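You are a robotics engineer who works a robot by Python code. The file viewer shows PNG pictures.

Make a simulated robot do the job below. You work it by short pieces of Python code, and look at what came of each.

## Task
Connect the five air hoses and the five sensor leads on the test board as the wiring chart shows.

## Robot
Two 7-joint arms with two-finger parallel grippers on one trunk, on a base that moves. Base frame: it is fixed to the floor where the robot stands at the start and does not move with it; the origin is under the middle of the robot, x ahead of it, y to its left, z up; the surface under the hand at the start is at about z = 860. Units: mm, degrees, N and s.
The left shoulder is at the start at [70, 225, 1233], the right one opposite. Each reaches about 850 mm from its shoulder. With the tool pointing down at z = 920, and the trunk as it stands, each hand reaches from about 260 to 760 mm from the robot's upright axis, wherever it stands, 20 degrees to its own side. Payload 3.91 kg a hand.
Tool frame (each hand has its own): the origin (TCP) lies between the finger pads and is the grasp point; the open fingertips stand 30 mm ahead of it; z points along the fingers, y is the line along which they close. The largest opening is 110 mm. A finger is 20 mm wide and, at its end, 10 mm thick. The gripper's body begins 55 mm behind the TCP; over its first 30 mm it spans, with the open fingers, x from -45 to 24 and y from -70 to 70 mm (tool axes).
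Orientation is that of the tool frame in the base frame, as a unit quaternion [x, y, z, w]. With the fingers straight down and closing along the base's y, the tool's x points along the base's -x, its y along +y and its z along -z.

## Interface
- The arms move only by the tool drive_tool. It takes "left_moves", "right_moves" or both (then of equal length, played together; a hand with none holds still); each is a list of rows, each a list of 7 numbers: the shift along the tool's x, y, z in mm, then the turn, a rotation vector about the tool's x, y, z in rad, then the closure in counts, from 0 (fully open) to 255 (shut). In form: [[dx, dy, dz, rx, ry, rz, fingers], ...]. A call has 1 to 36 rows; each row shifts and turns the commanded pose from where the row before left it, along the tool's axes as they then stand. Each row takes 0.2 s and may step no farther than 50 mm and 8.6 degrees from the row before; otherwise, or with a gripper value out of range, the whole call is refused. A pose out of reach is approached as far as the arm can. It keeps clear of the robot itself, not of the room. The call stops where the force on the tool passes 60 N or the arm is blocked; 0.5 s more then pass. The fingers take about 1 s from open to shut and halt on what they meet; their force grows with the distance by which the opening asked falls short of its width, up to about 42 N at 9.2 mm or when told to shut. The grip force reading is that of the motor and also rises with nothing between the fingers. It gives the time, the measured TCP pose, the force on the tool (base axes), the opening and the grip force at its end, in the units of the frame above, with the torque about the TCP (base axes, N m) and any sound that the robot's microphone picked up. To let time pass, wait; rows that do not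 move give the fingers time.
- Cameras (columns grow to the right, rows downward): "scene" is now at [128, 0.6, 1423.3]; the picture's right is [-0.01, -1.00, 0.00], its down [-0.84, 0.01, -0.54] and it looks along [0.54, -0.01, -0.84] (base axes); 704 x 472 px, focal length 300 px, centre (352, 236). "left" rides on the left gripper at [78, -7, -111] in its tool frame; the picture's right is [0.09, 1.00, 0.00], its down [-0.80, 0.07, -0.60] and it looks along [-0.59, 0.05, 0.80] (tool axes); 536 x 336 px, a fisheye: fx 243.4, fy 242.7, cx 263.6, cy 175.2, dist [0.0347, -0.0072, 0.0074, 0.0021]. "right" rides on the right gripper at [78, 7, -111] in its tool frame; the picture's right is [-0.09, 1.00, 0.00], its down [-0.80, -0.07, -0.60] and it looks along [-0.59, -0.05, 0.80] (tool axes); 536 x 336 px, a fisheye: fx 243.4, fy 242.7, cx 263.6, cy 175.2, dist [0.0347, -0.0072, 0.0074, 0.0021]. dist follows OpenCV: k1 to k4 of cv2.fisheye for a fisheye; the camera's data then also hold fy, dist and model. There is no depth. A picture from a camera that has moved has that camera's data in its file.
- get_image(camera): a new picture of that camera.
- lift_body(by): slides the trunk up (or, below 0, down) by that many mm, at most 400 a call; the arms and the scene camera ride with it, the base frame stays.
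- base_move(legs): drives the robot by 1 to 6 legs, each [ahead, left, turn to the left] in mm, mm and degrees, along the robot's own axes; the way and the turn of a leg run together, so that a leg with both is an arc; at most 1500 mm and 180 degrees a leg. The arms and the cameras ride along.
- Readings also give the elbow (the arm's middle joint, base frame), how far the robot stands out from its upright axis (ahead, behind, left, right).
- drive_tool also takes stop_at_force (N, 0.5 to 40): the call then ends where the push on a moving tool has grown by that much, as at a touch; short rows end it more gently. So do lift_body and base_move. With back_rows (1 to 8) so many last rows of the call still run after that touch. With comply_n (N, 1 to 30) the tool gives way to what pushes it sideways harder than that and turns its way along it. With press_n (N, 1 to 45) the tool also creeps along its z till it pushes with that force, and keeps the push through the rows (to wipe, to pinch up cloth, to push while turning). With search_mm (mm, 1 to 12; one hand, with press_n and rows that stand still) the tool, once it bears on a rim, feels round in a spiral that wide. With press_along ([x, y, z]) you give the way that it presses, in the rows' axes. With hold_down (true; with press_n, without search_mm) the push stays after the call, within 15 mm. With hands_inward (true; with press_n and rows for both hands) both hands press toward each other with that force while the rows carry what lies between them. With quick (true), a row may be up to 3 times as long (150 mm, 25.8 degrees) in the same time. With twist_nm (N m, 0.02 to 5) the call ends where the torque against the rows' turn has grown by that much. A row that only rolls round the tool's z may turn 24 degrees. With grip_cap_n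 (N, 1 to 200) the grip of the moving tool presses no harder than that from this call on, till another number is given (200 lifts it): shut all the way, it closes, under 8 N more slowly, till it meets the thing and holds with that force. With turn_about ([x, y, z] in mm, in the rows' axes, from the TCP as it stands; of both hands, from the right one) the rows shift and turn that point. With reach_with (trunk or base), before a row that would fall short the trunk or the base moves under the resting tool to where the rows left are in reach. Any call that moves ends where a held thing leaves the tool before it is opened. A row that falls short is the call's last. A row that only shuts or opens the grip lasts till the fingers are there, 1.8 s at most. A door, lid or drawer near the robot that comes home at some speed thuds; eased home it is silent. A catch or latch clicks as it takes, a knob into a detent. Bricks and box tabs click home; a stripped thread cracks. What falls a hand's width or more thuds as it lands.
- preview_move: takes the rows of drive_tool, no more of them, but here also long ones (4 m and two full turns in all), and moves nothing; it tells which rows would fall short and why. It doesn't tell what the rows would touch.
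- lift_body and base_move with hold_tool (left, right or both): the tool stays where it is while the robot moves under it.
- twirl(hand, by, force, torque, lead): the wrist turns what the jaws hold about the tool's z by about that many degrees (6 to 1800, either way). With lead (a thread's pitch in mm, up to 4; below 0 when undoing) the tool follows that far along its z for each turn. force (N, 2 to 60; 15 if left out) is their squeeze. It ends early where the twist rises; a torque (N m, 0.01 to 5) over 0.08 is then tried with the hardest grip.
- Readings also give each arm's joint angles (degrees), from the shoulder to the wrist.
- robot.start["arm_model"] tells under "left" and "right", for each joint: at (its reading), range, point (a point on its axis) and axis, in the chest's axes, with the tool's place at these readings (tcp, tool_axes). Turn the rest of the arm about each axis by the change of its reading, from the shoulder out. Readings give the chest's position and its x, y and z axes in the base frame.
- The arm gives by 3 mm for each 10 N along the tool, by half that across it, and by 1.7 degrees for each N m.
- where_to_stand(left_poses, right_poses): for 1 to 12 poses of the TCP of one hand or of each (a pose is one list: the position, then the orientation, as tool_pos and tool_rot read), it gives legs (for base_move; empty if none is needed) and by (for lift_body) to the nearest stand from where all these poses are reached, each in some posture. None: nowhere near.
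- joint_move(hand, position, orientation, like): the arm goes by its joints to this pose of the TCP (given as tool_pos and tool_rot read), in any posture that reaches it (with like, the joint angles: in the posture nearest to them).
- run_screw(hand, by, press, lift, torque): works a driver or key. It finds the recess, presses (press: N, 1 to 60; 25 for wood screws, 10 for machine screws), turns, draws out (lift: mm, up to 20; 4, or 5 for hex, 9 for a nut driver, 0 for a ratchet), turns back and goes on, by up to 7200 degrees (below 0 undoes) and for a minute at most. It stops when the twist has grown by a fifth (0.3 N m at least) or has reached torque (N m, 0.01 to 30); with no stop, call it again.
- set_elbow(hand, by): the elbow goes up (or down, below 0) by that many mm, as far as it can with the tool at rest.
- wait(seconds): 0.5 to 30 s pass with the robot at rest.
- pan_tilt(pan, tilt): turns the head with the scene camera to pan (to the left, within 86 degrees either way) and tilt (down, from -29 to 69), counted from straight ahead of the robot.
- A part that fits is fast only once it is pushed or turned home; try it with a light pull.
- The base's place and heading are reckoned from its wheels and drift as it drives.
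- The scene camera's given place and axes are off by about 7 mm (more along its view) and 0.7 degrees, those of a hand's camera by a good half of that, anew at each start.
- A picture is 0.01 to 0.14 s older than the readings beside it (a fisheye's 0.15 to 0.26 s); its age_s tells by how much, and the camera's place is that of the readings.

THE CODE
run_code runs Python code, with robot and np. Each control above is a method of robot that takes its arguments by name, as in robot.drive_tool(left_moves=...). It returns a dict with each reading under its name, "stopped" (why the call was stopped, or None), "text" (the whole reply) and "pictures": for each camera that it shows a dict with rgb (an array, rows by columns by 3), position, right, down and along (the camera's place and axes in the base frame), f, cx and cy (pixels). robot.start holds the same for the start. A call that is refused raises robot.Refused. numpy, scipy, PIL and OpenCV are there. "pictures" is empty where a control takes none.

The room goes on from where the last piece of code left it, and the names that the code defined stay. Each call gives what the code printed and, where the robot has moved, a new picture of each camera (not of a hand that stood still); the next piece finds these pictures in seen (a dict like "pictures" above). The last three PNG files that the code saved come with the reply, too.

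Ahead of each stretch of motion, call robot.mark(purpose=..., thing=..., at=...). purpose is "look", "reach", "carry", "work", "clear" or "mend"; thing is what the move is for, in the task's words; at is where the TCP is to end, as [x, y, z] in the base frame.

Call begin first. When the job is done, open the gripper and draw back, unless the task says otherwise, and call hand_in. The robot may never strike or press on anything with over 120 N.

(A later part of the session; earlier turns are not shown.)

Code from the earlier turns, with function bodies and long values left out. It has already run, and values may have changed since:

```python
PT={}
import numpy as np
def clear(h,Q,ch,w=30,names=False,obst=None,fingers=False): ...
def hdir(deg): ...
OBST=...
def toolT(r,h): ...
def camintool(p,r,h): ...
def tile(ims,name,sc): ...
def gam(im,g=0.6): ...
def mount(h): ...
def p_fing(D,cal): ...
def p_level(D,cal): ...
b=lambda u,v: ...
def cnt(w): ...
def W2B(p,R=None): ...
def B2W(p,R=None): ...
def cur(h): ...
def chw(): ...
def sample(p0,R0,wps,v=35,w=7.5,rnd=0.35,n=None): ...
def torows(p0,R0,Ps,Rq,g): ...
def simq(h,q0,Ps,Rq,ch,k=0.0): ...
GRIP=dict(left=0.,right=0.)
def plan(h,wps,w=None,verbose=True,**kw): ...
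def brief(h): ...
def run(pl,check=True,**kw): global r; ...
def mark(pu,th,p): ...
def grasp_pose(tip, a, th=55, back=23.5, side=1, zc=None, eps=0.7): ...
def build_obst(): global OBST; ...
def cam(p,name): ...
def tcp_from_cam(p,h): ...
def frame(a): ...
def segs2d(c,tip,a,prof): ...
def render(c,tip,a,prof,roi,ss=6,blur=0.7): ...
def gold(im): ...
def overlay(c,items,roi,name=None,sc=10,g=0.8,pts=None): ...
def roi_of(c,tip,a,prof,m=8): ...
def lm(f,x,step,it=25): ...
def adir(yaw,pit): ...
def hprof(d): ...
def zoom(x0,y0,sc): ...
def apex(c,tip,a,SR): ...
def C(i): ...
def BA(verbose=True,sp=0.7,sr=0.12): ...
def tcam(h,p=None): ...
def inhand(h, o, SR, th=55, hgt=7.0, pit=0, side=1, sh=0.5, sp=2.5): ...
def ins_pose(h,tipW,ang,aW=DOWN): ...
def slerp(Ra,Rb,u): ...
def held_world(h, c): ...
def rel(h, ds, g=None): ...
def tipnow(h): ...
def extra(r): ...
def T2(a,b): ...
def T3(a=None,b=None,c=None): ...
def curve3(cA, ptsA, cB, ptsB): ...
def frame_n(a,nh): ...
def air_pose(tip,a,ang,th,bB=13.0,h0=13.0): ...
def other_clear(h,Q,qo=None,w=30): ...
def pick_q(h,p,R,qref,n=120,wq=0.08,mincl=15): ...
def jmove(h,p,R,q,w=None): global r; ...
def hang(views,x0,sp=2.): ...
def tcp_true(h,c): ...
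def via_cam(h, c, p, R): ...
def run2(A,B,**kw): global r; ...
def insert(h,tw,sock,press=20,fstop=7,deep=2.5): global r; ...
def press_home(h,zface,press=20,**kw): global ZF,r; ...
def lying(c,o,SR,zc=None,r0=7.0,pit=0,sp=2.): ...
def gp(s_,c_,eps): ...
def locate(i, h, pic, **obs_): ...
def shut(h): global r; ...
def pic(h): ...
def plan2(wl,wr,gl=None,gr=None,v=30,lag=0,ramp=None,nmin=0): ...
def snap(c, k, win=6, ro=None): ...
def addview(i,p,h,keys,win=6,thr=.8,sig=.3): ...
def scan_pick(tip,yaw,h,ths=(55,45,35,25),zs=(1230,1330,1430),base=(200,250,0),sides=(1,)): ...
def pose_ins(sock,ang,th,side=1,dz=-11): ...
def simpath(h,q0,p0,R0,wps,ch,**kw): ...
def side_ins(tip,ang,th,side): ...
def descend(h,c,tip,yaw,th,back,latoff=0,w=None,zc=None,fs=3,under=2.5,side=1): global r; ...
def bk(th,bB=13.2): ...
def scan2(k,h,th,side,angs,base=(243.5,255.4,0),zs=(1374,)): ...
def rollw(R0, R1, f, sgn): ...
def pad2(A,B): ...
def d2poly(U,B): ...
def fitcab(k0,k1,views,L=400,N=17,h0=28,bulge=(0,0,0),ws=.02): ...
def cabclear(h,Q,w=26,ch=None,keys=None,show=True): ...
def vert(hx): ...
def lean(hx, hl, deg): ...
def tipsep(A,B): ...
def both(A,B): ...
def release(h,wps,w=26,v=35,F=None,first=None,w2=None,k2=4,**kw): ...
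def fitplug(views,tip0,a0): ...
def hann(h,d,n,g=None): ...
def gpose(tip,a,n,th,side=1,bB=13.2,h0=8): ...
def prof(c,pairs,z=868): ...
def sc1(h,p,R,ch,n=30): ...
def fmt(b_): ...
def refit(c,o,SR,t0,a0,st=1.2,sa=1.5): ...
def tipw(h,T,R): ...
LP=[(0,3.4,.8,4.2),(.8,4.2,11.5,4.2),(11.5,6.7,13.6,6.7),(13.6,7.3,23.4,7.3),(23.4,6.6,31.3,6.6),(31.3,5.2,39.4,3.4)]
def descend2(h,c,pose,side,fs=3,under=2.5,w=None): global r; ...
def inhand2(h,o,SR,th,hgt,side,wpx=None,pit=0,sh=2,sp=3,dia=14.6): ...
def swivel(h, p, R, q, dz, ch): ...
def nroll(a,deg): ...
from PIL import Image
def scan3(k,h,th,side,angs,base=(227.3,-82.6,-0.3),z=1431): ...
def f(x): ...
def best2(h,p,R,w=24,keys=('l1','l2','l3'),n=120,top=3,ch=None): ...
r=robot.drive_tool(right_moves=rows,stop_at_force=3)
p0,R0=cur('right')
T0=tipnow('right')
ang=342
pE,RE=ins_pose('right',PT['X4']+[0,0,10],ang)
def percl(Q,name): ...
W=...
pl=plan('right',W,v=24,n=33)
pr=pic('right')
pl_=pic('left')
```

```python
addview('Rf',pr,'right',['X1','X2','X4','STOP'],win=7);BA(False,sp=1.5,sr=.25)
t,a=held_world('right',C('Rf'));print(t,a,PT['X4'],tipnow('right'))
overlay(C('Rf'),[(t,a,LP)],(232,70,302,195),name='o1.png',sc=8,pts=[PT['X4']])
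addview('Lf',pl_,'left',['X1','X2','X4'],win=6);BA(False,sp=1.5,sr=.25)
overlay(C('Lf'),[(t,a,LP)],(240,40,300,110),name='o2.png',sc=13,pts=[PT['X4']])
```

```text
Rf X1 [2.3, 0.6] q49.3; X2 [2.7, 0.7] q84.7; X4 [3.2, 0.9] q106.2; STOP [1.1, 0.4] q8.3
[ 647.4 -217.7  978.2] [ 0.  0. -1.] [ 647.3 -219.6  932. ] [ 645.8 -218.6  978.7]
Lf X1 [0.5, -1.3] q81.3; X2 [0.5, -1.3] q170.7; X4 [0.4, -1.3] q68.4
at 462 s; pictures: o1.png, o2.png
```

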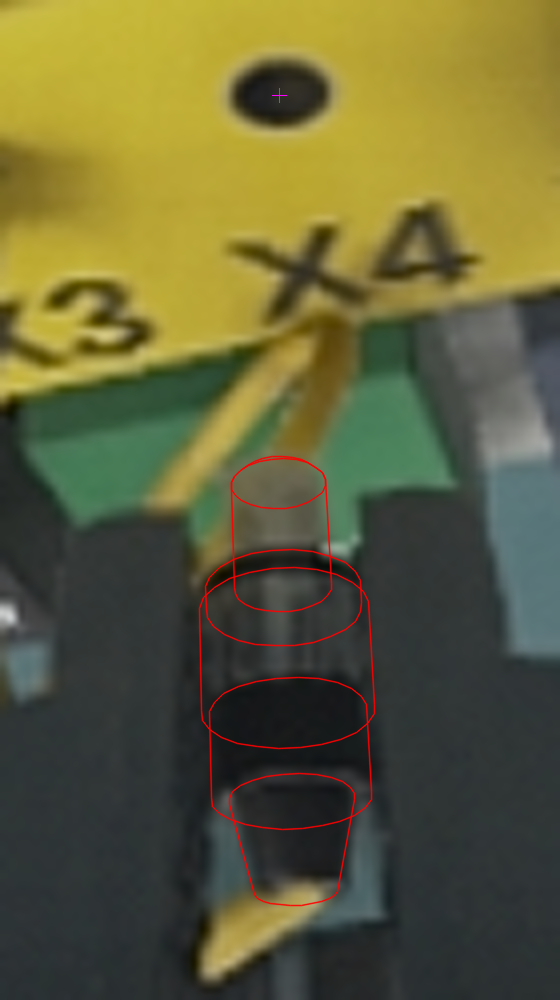

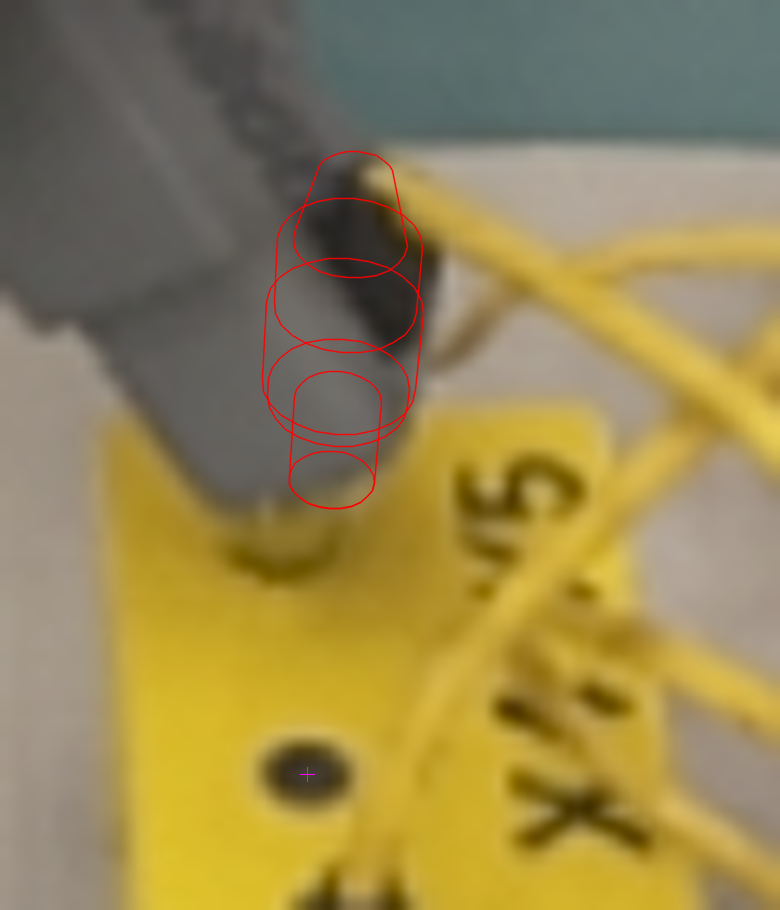

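```python
tw=t-0.8*hdir(342);d=PT['X4']+[0,0,8]-tw
mark('carry','READER lead to X4',cur('right')[0]+d)
r=robot.drive_tool(right_moves=hann('right',d,6));brief('right')
pr=pic('right');pl_=pic('left')
addview('Rg',pr,'right',['X1','X2','X4'],win=7);addview('Lg',pl_,'left',['X1','X2'],win=6);BA(False,sp=1.5,sr=.25)
t,a=held_world('right',C('Rg'));print(t,a,PT['X4'],tipnow('right'))
overlay(C('Rg'),[(t,a,LP)],(215,95,325,195),name='o1.png',sc=9,pts=[PT['X4']])
overlay(C('Lg'),[(t,a,LP)],(240,60,300,125),name='o2.png',sc=13,pts=[PT['X4']])
```

```text
right t 463.4 stop None pos [ 663.2 -226.3  978.9] F [0.2, 0.3, 0.5] w 12.9 gf 41.2 q [  84   18 -128   68  -63   39  -25] elb [588.0, -390.7, 1386.9] chest z 1430.7 {}
Rg X1 [0.4, 0.1] q46.0; X2 [0.3, 0.2] q68.3; X4 [0.2, 0.2] q3.7
Lg X1 [0.5, -1.3] q78.4; X2 [0.5, -1.3] q158.5
[ 646.8 -221.2  940.6] [-0. -0. -1.] [ 647.3 -219.6  932. ] [ 646.2 -221.   939.3]
at 464 s; pictures: scene, right, o1.png, o2.png
```

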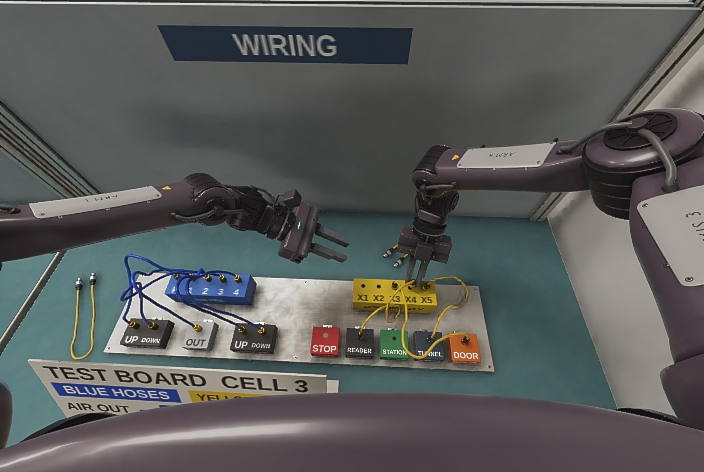

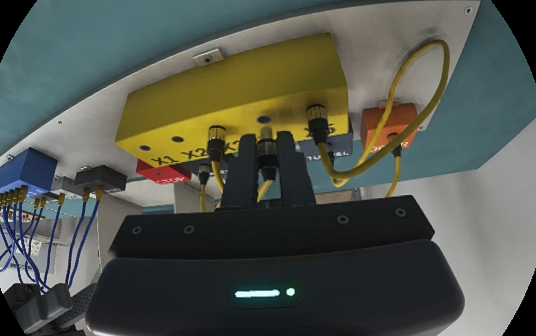

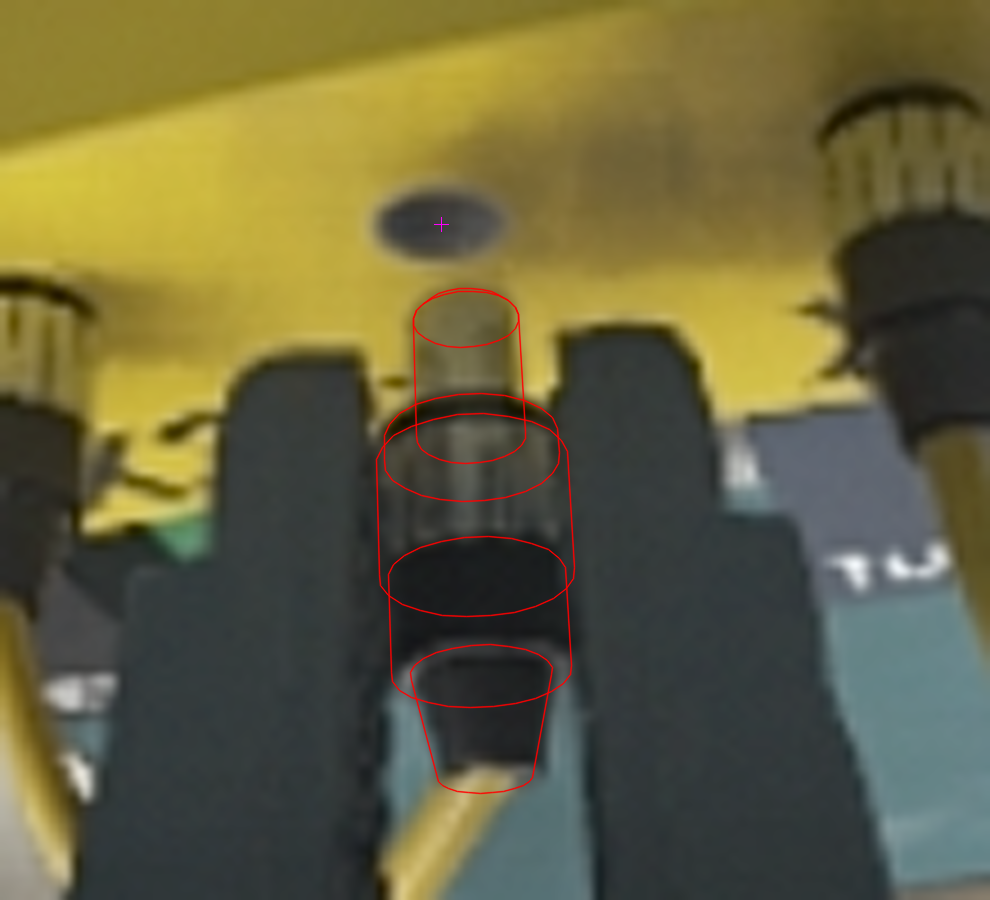

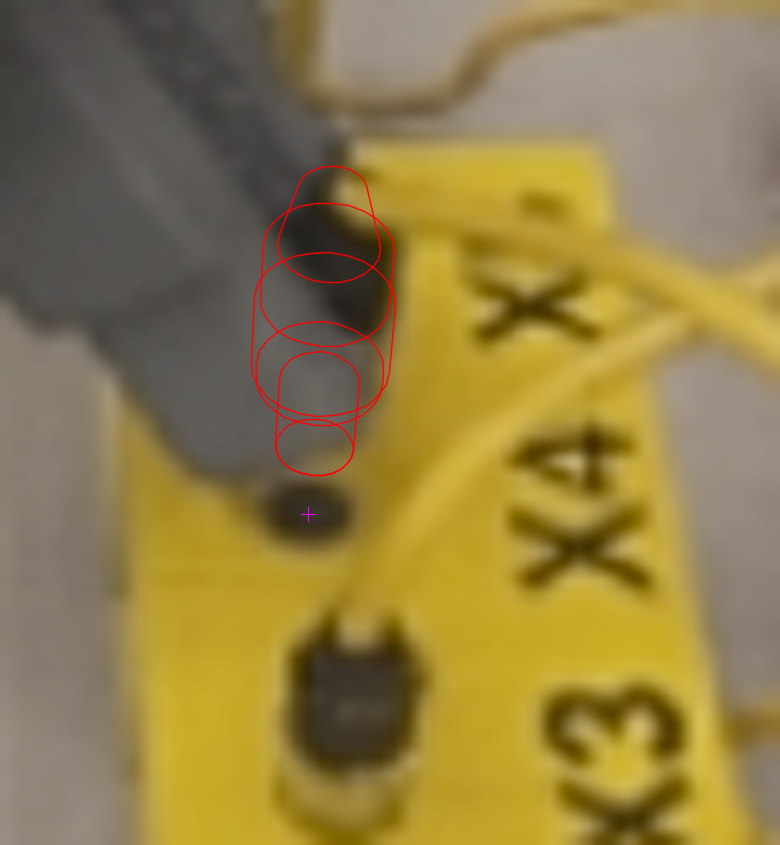

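```python
tw=t+[-0.4,0.25,-0.4]
mark('work','READER lead plug into X4',cur('right')[0]+[0,0,-20])
print(insert('right',tw,PT['X4']))
pr=pic('right');pl_=pic('left');c=cam(pr,'right')
overlay(c,[],(195,95,345,195),name='o1.png',sc=8,g=.6)
Image.fromarray(pl_['rgb']).resize((1072,672),Image.LANCZOS).save('l.png')
```

```text
depth 0.5 [0.3, 0.7, 2.4] None stopped in row 9 (ri
False
at 467 s; pictures: scene, right, o1.png, l.png
```

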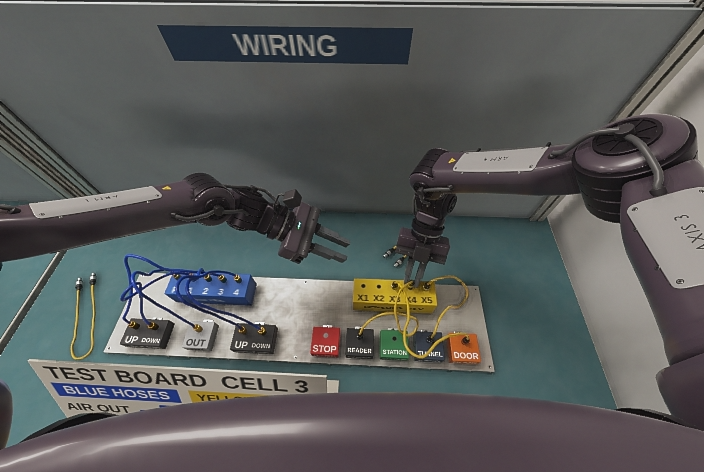

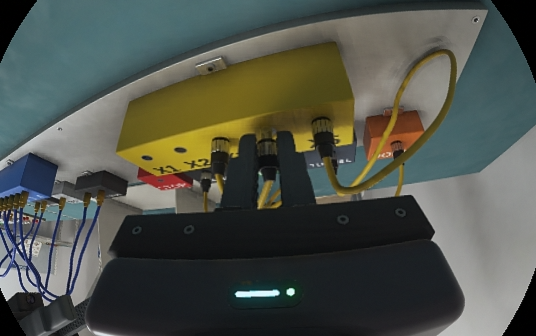

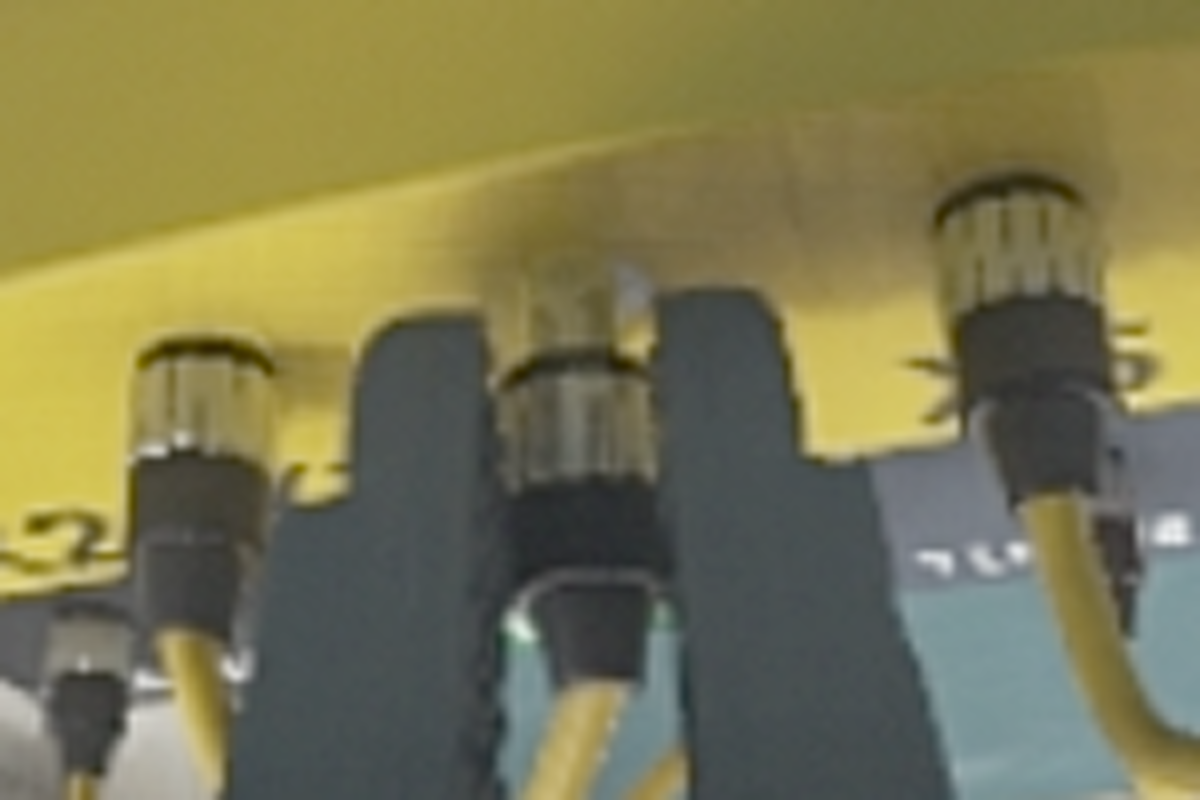

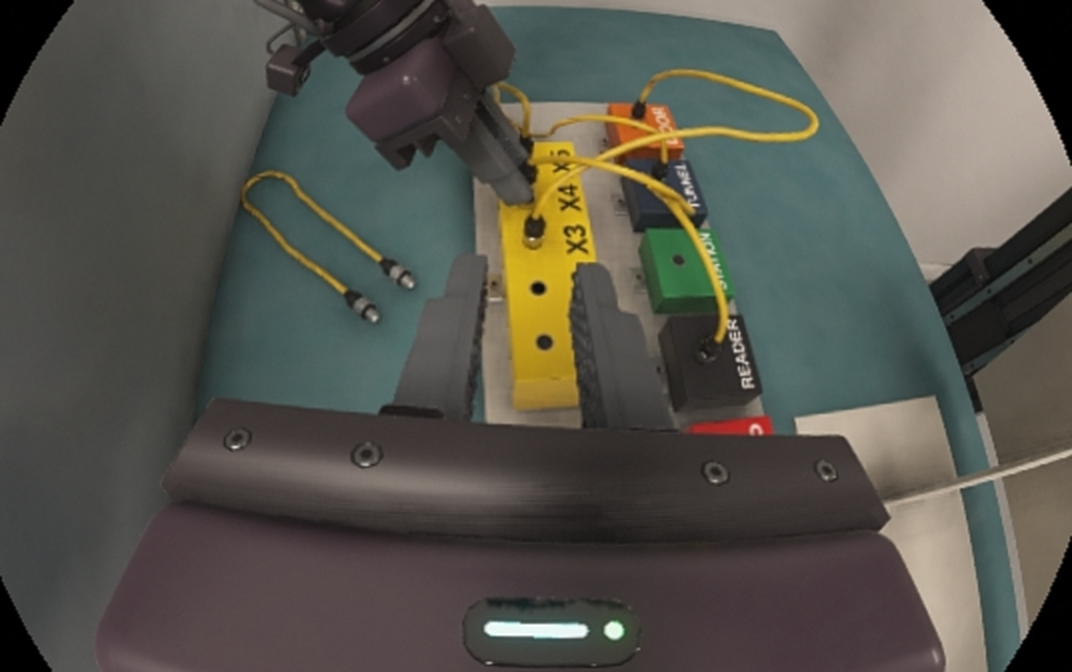

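```python
addview('Rh',pr,'right',['X1','X2'],win=7);BA(False,sp=1.5,sr=.25)
t,a=held_world('right',C('Rh'));print(t,a,PT['X4'],tipnow('right'))
overlay(C('Rh'),[(t,a,LP)],(245,115,290,150),name='o1.png',sc=22,g=.6,pts=[PT['X4']])
overlay(C('Rh'),[],(245,115,290,150),name='o2.png',sc=22,g=.6)
```

```text
Rh X1 [1.4, 0.8] q24.1; X2 [1.5, 0.8] q38.8
[ 649.8 -219.1  931.4] [ 0.  0. -1.] [ 647.3 -219.7  932. ] [ 649.2 -219.8  930.6]
at 467 s; pictures: o1.png, o2.png
```

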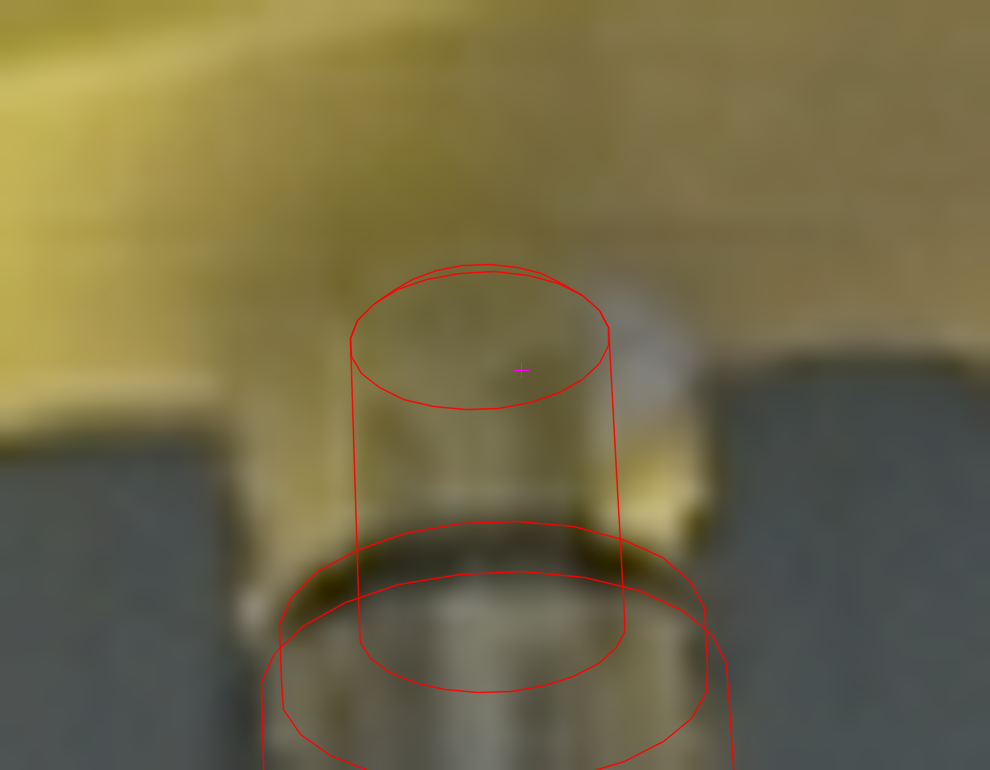

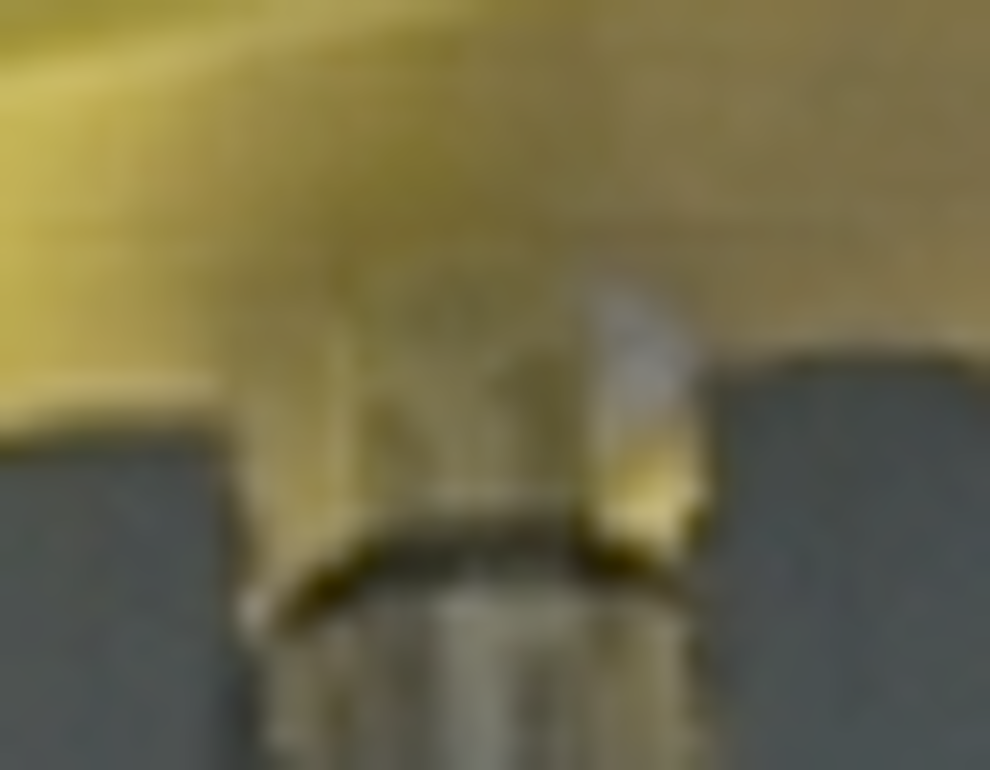

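```python
k0=tipnow('right');want=k0+np.array([-2.2,-0.9,0])
mark('mend','READER lead plug into X4',cur('right')[0]+[-2,-1,0])
r=robot.drive_tool(right_moves=rel('right',[(-.6,-.3,1.2),(-1.0,-.5,.6),(-.4,-.1,0)]));brief('right')
print(tipnow('right')-want)
```

```text
right t 467.2 stop None pos [ 662.2 -224.5  969.8] F [0.3, -0.1, 0.5] w 12.9 gf 42.1 q [  83   18 -128   66  -63   39  -26] elb [586.7, -387.9, 1380.7] chest z 1430.7 {}
[-1.9  1.4 -0.4]
at 467 s; pictures: scene, right
```

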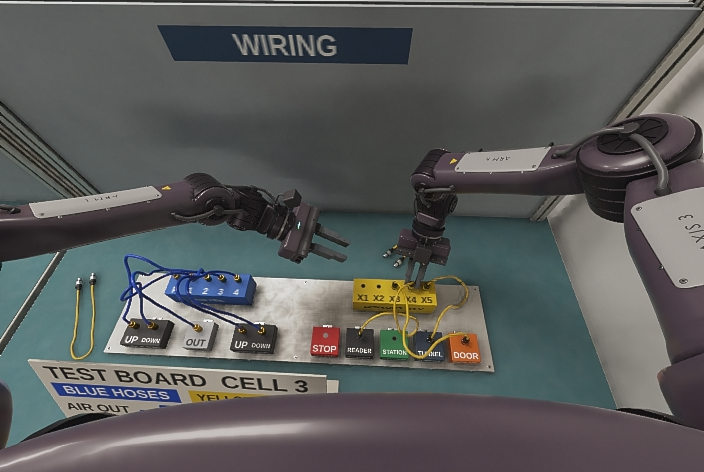

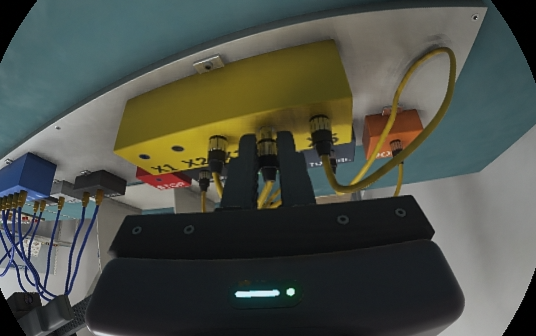

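```python
pr=pic('right');pl_=pic('left')
addview('Ri',pr,'right',['X1','X2'],win=7);BA(False,sp=1.5,sr=.25)
t,a=held_world('right',C('Ri'));print(t,a,PT['X4'],tipnow('right'))
overlay(C('Ri'),[(t,a,LP)],(245,115,290,150),name='o1.png',sc=22,g=.6,pts=[PT['X4']])
overlay(C('Ri'),[],(245,115,290,150),name='o2.png',sc=22,g=.6)
addview('Li',pl_,'left',['X1','X2'],win=6);BA(False,sp=1.5,sr=.25)
overlay(C('Li'),[(t,a,LP)],(245,70,285,115),name='o3.png',sc=18,pts=[PT['X4']])
```

```text
Ri X1 [1.2, 2.9] q44.2; X2 [1.3, 3.2] q43.5
[ 647.3 -220.2  932.3] [ 0. -0. -1.] [ 647.3 -219.7  932.1] [ 645.2 -219.3  930.2]
Li X1 [0.4, -1.2] q82.8; X2 [0.4, -1.2] q164.2
at 467 s; pictures: o1.png, o2.png, o3.png
```

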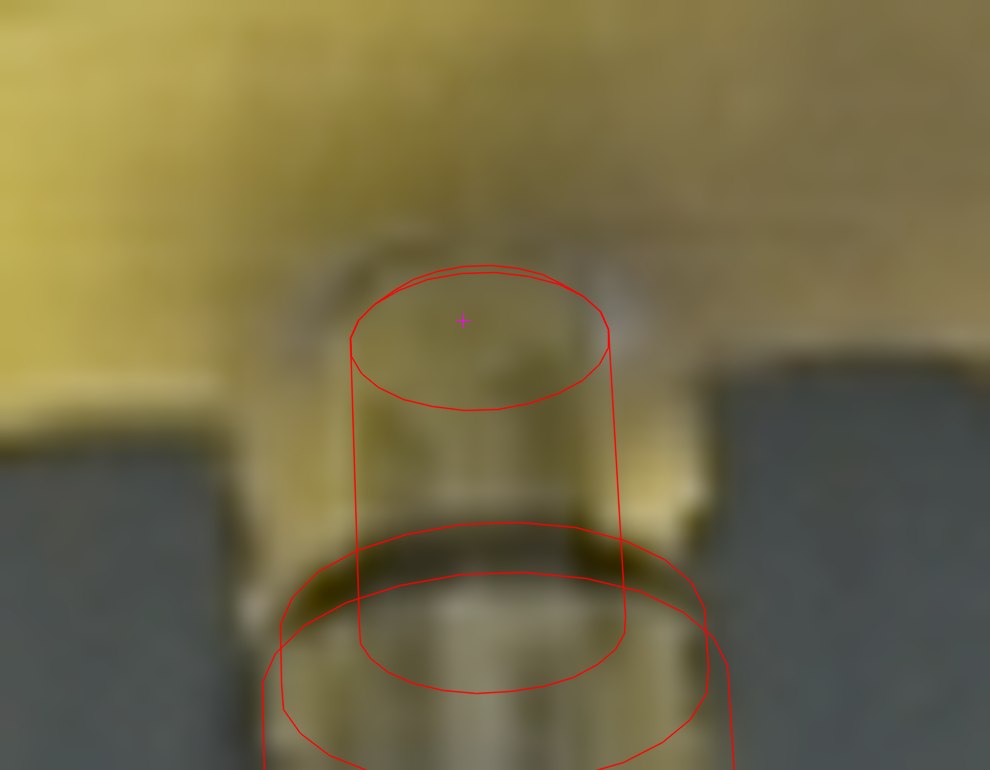

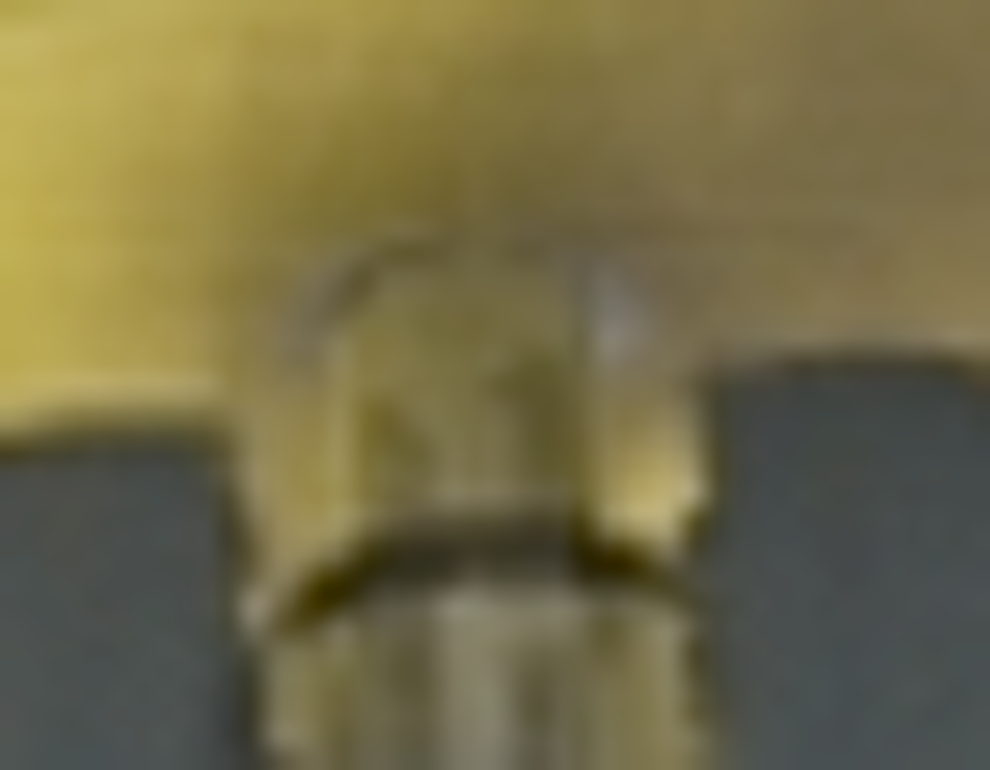

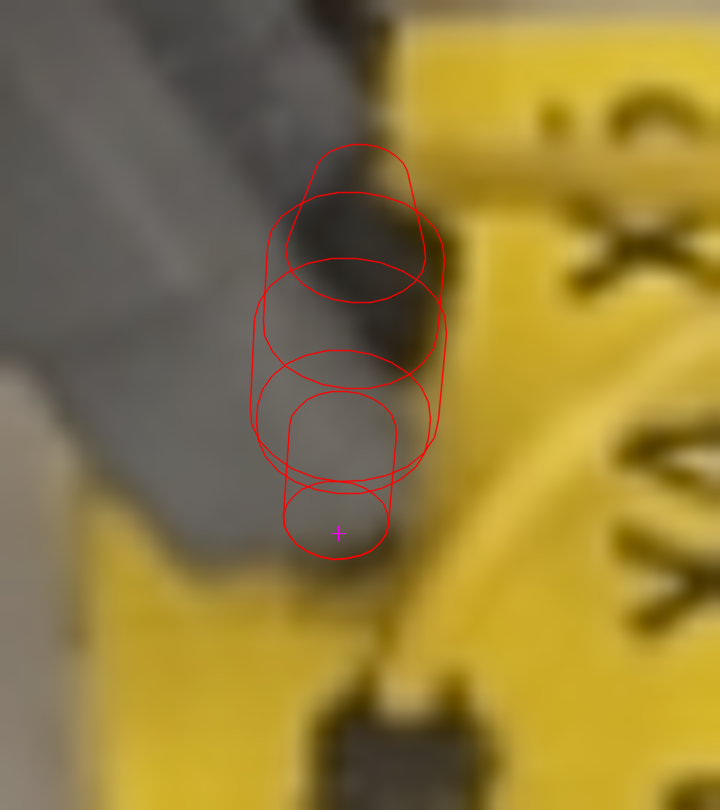

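```python
z0=cur('right')[0][2]
mark('work','READER lead plug into X4',cur('right')[0]+[0,0,-11])
r=robot.drive_tool(right_moves=rel('right',[(0,0,-1.5)]*7),stop_at_force=7);dep=z0-cur('right')[0][2];print(dep,r['right_ft_force'],r.get('heard'),r['stopped'])
if dep>2.5: press_home('right',z0,20)
pr=pic('right');overlay(cam(pr,'right'),[],(195,95,345,195),name='o1.png',sc=8,g=.6)
```

```text
5.5 [0.4, 1.7, -1.5] None stopped in row 7 (right hand): the force on the tool changed by as much as was asked; the commanded pose now lies on the row's line, as far along as the tool got
pressed depth 7.0 [0.1, -1.6, 20.6] HEARD None None
at 470 s; pictures: scene, right, o1.png
```

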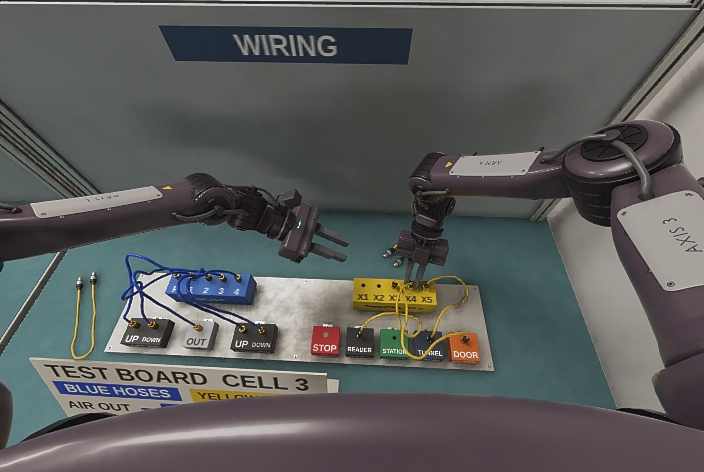

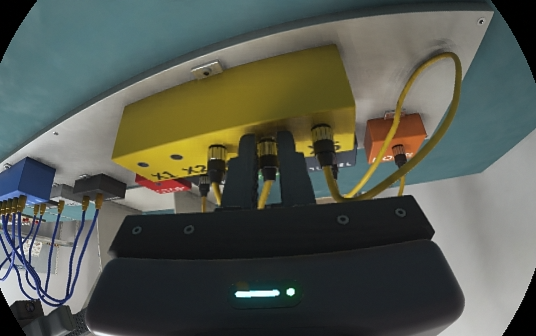

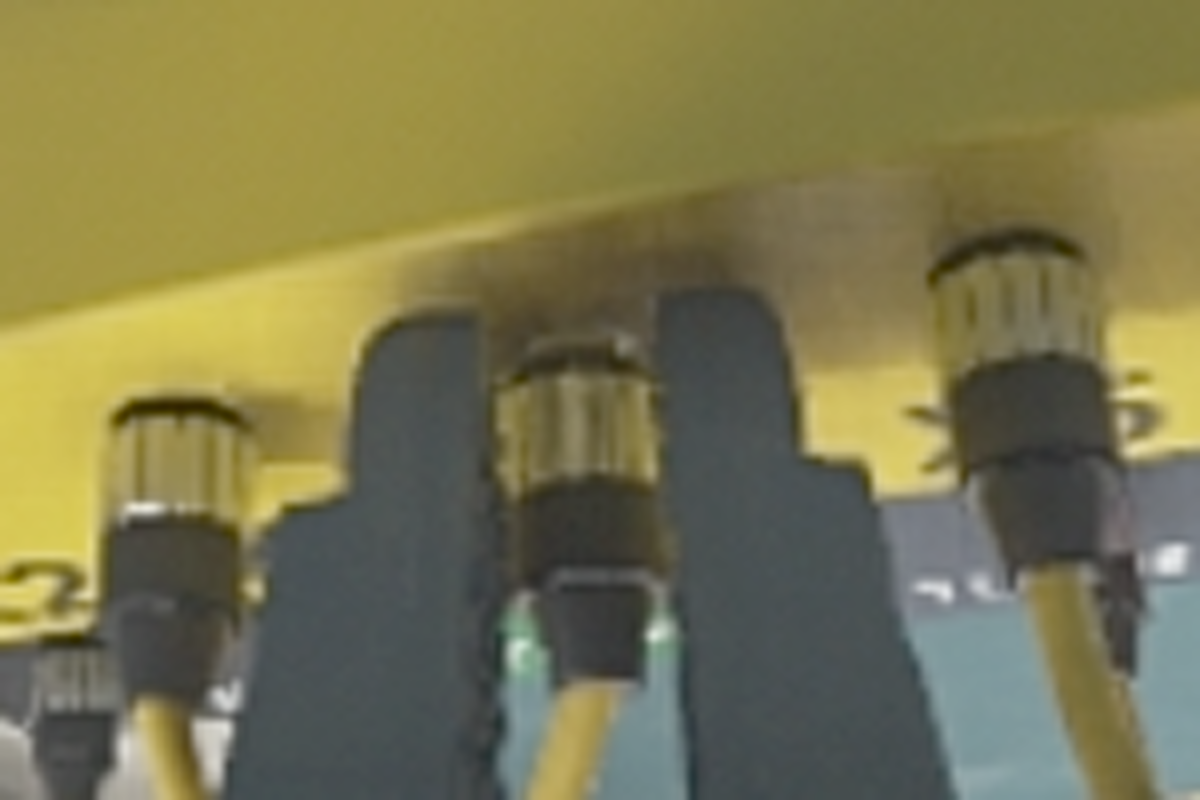

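```python
p0,R0=cur('right');F=np.array(r['right_ft_force']);ds=R0.T@(F*np.array([.2,.2,.42]))/2
mark('work','READER lead plug into X4',p0)
up=R0.T@np.array([0,0,2.0])
rows=[[*ds.tolist(),0,0,0,255]]*2+[[0,0,0,0,0,0,cnt(18.5)]]+[[*up.tolist(),0,0,0,cnt(18.5)]]*2
r=robot.drive_tool(right_moves=rows);GRIP['right']=cnt(18.5);brief('right');print(cur('right')[0]-p0)
pr=pic('right');overlay(cam(pr,'right'),[],(215,95,325,195),name='o1.png',sc=9,g=.6)
```

```text
right t 472.0 stop None pos [ 663.1 -226.1  967.2] F [-0.6, -0.9, 0.7] w 18.7 gf 0.0 q [  82   17 -128   65  -63   39  -26] elb [585.3, -382.1, 1382.3] chest z 1430.8 {}
[-0.2 -2.2  4.4]
at 472 s; pictures: scene, right, o1.png
```

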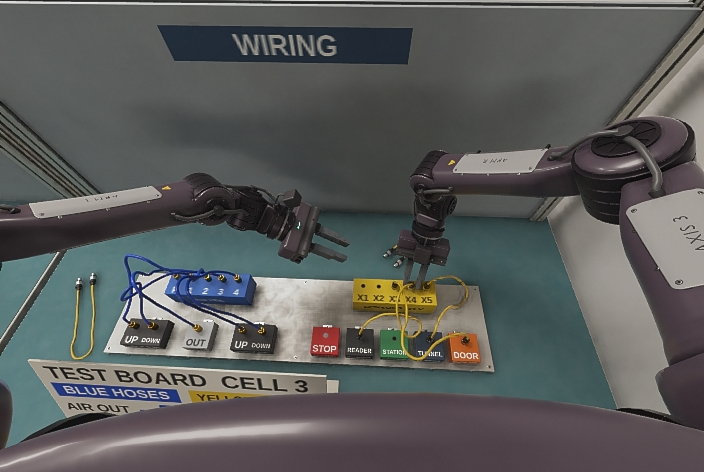

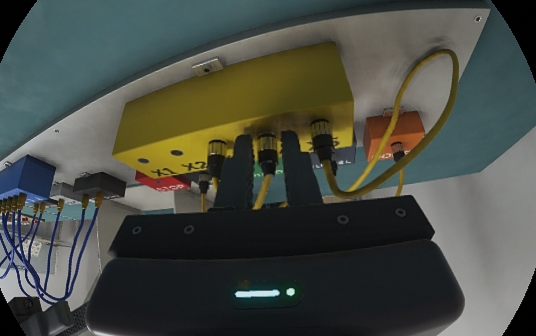

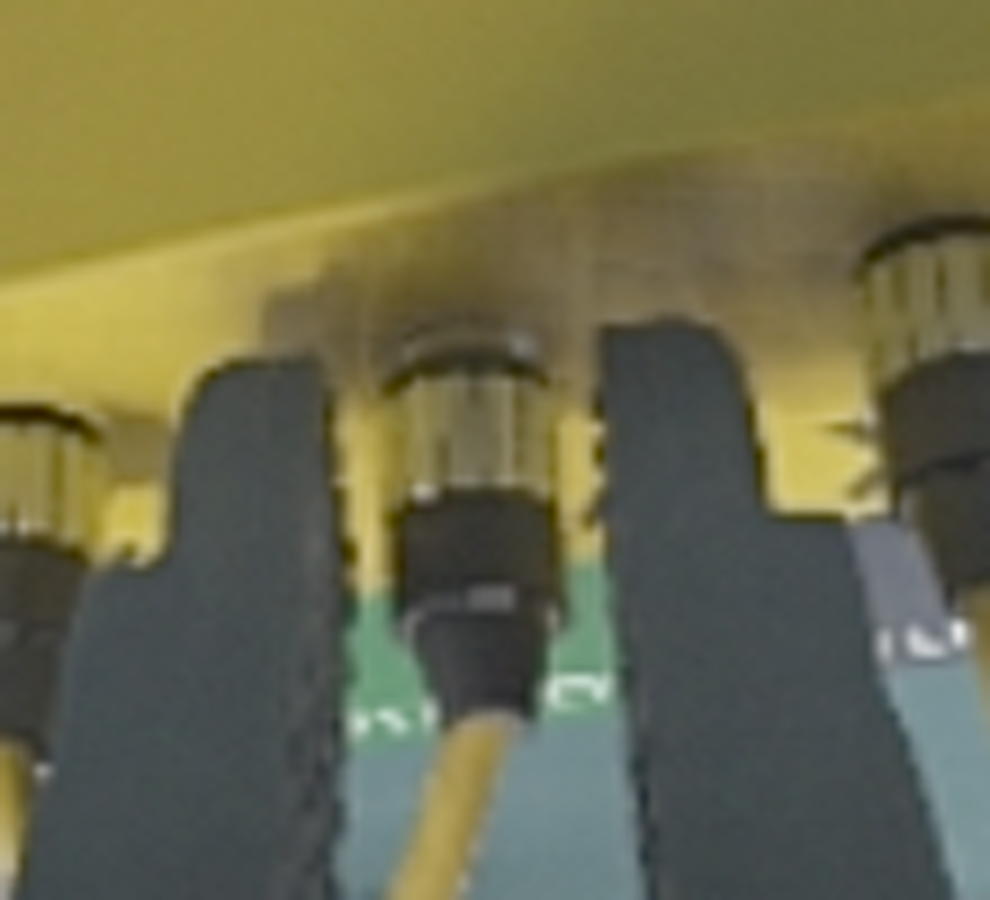

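```python
shut('right');z0=cur('right')[0][2]
press_home('right',z0,20)
pr=pic('right');pl_=pic('left');ps=pic('scene')
overlay(cam(pr,'right'),[],(195,95,345,195),name='o1.png',sc=8,g=.6)
Image.fromarray(pl_['rgb']).resize((1072,672),Image.LANCZOS).save('l.png')
overlay(cam(ps,'scene'),[],(330,255,500,385),name='o2.png',sc=8)
```

```text
shut 12.5 41.6 [1.2, -0.2, 0.3]
pressed depth 2.2 [-1.8, -1.9, 20.6] HEARD snap None
at 474 s; pictures: scene, right, o1.png, l.png, o2.png
```

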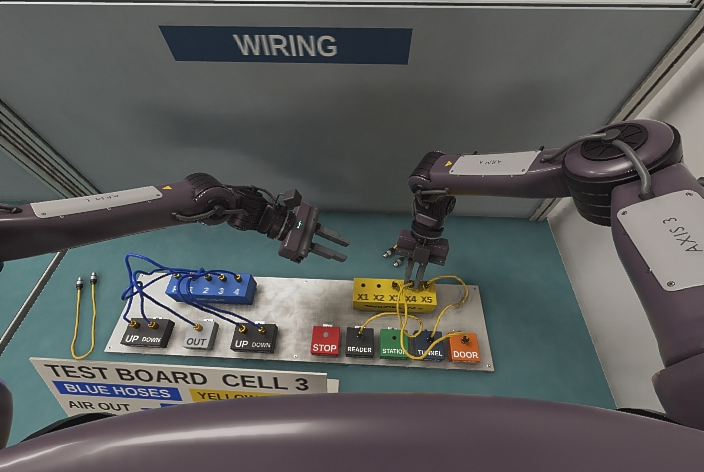

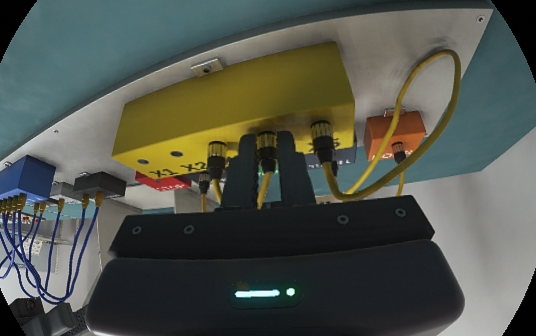

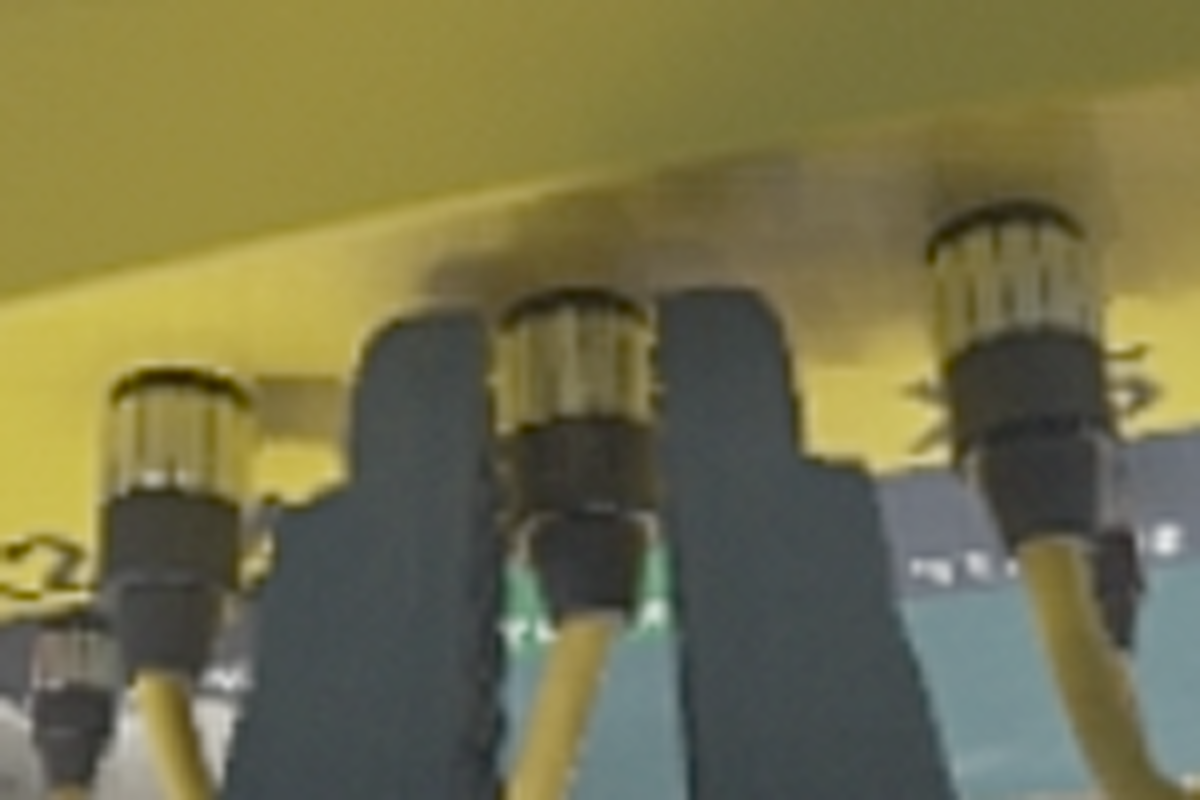

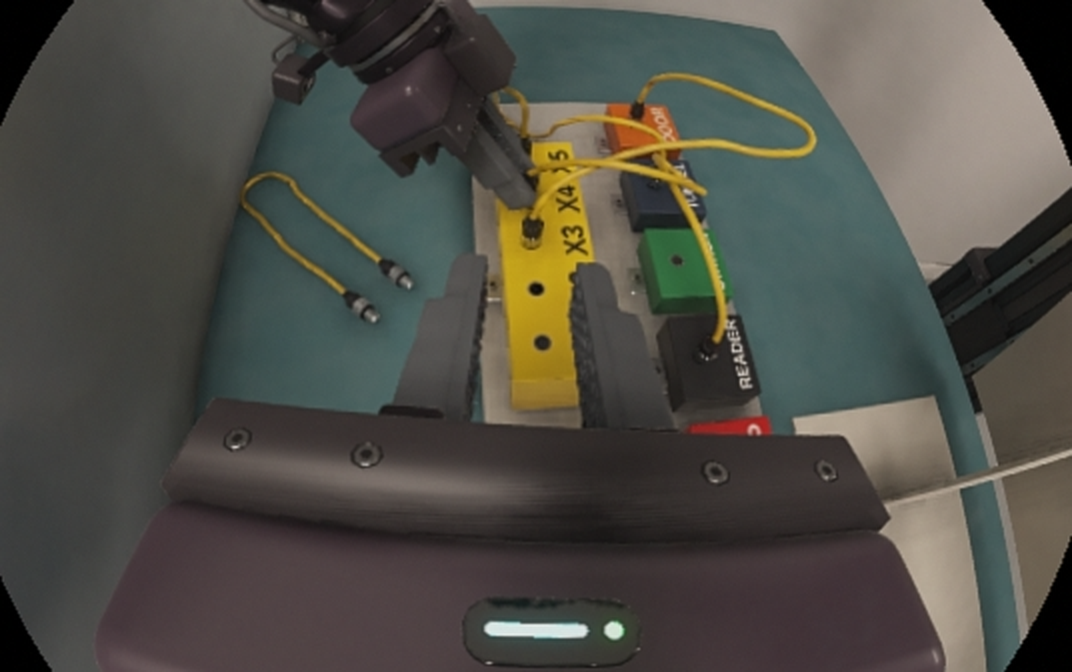

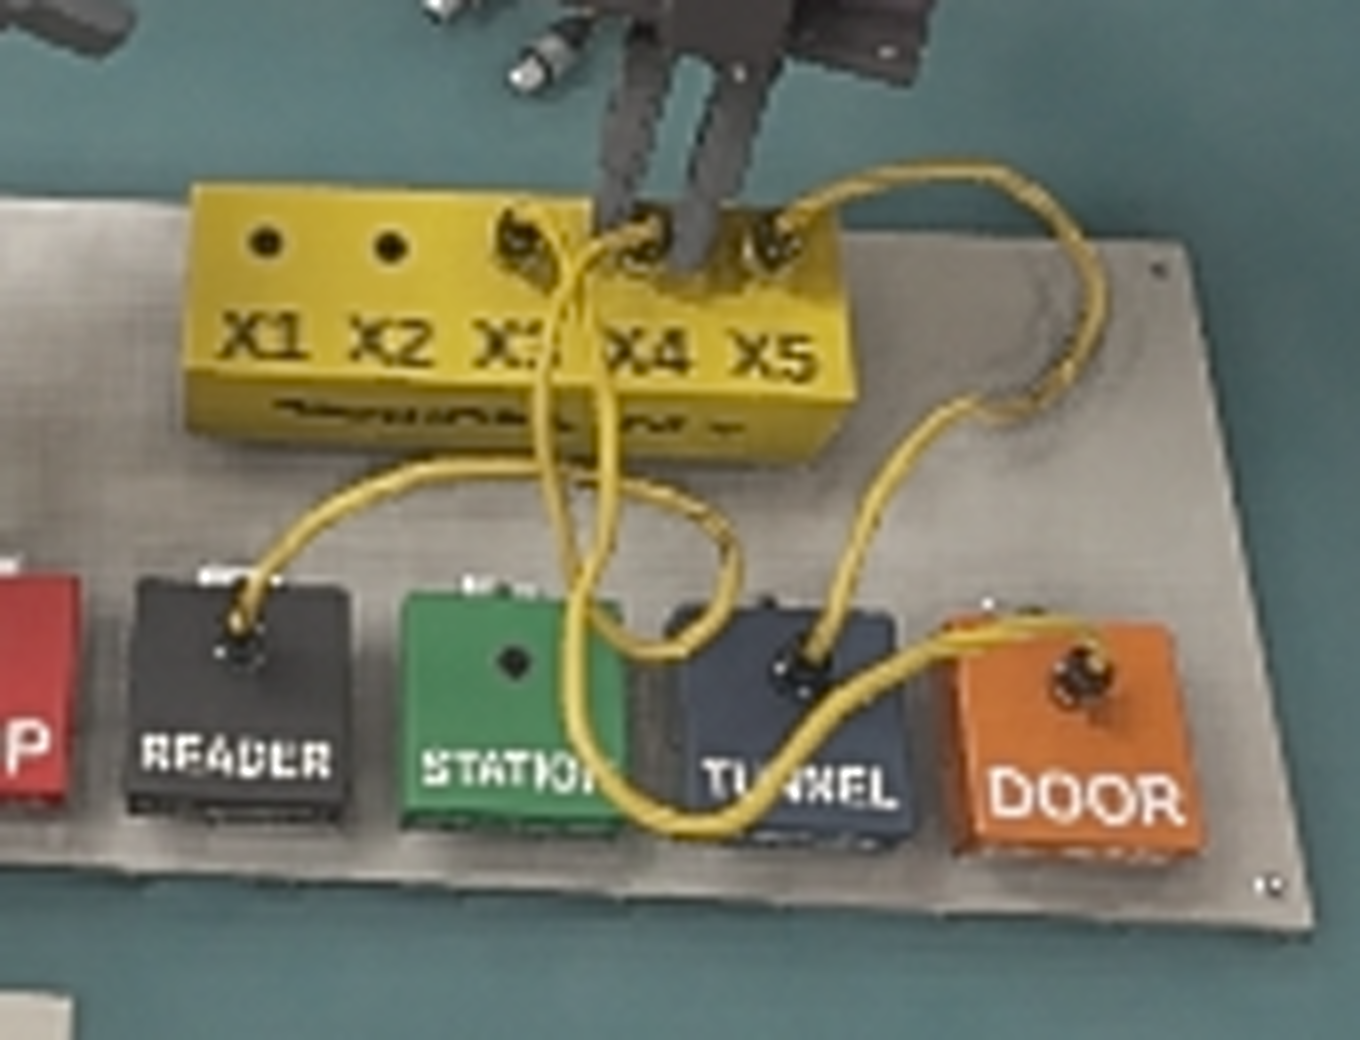

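```python
overlay(cam(pl_,'left'),[],(250,25,420,190),name='o1.png',sc=7)
```

```text
at 474 s; pictures: o1.png
```

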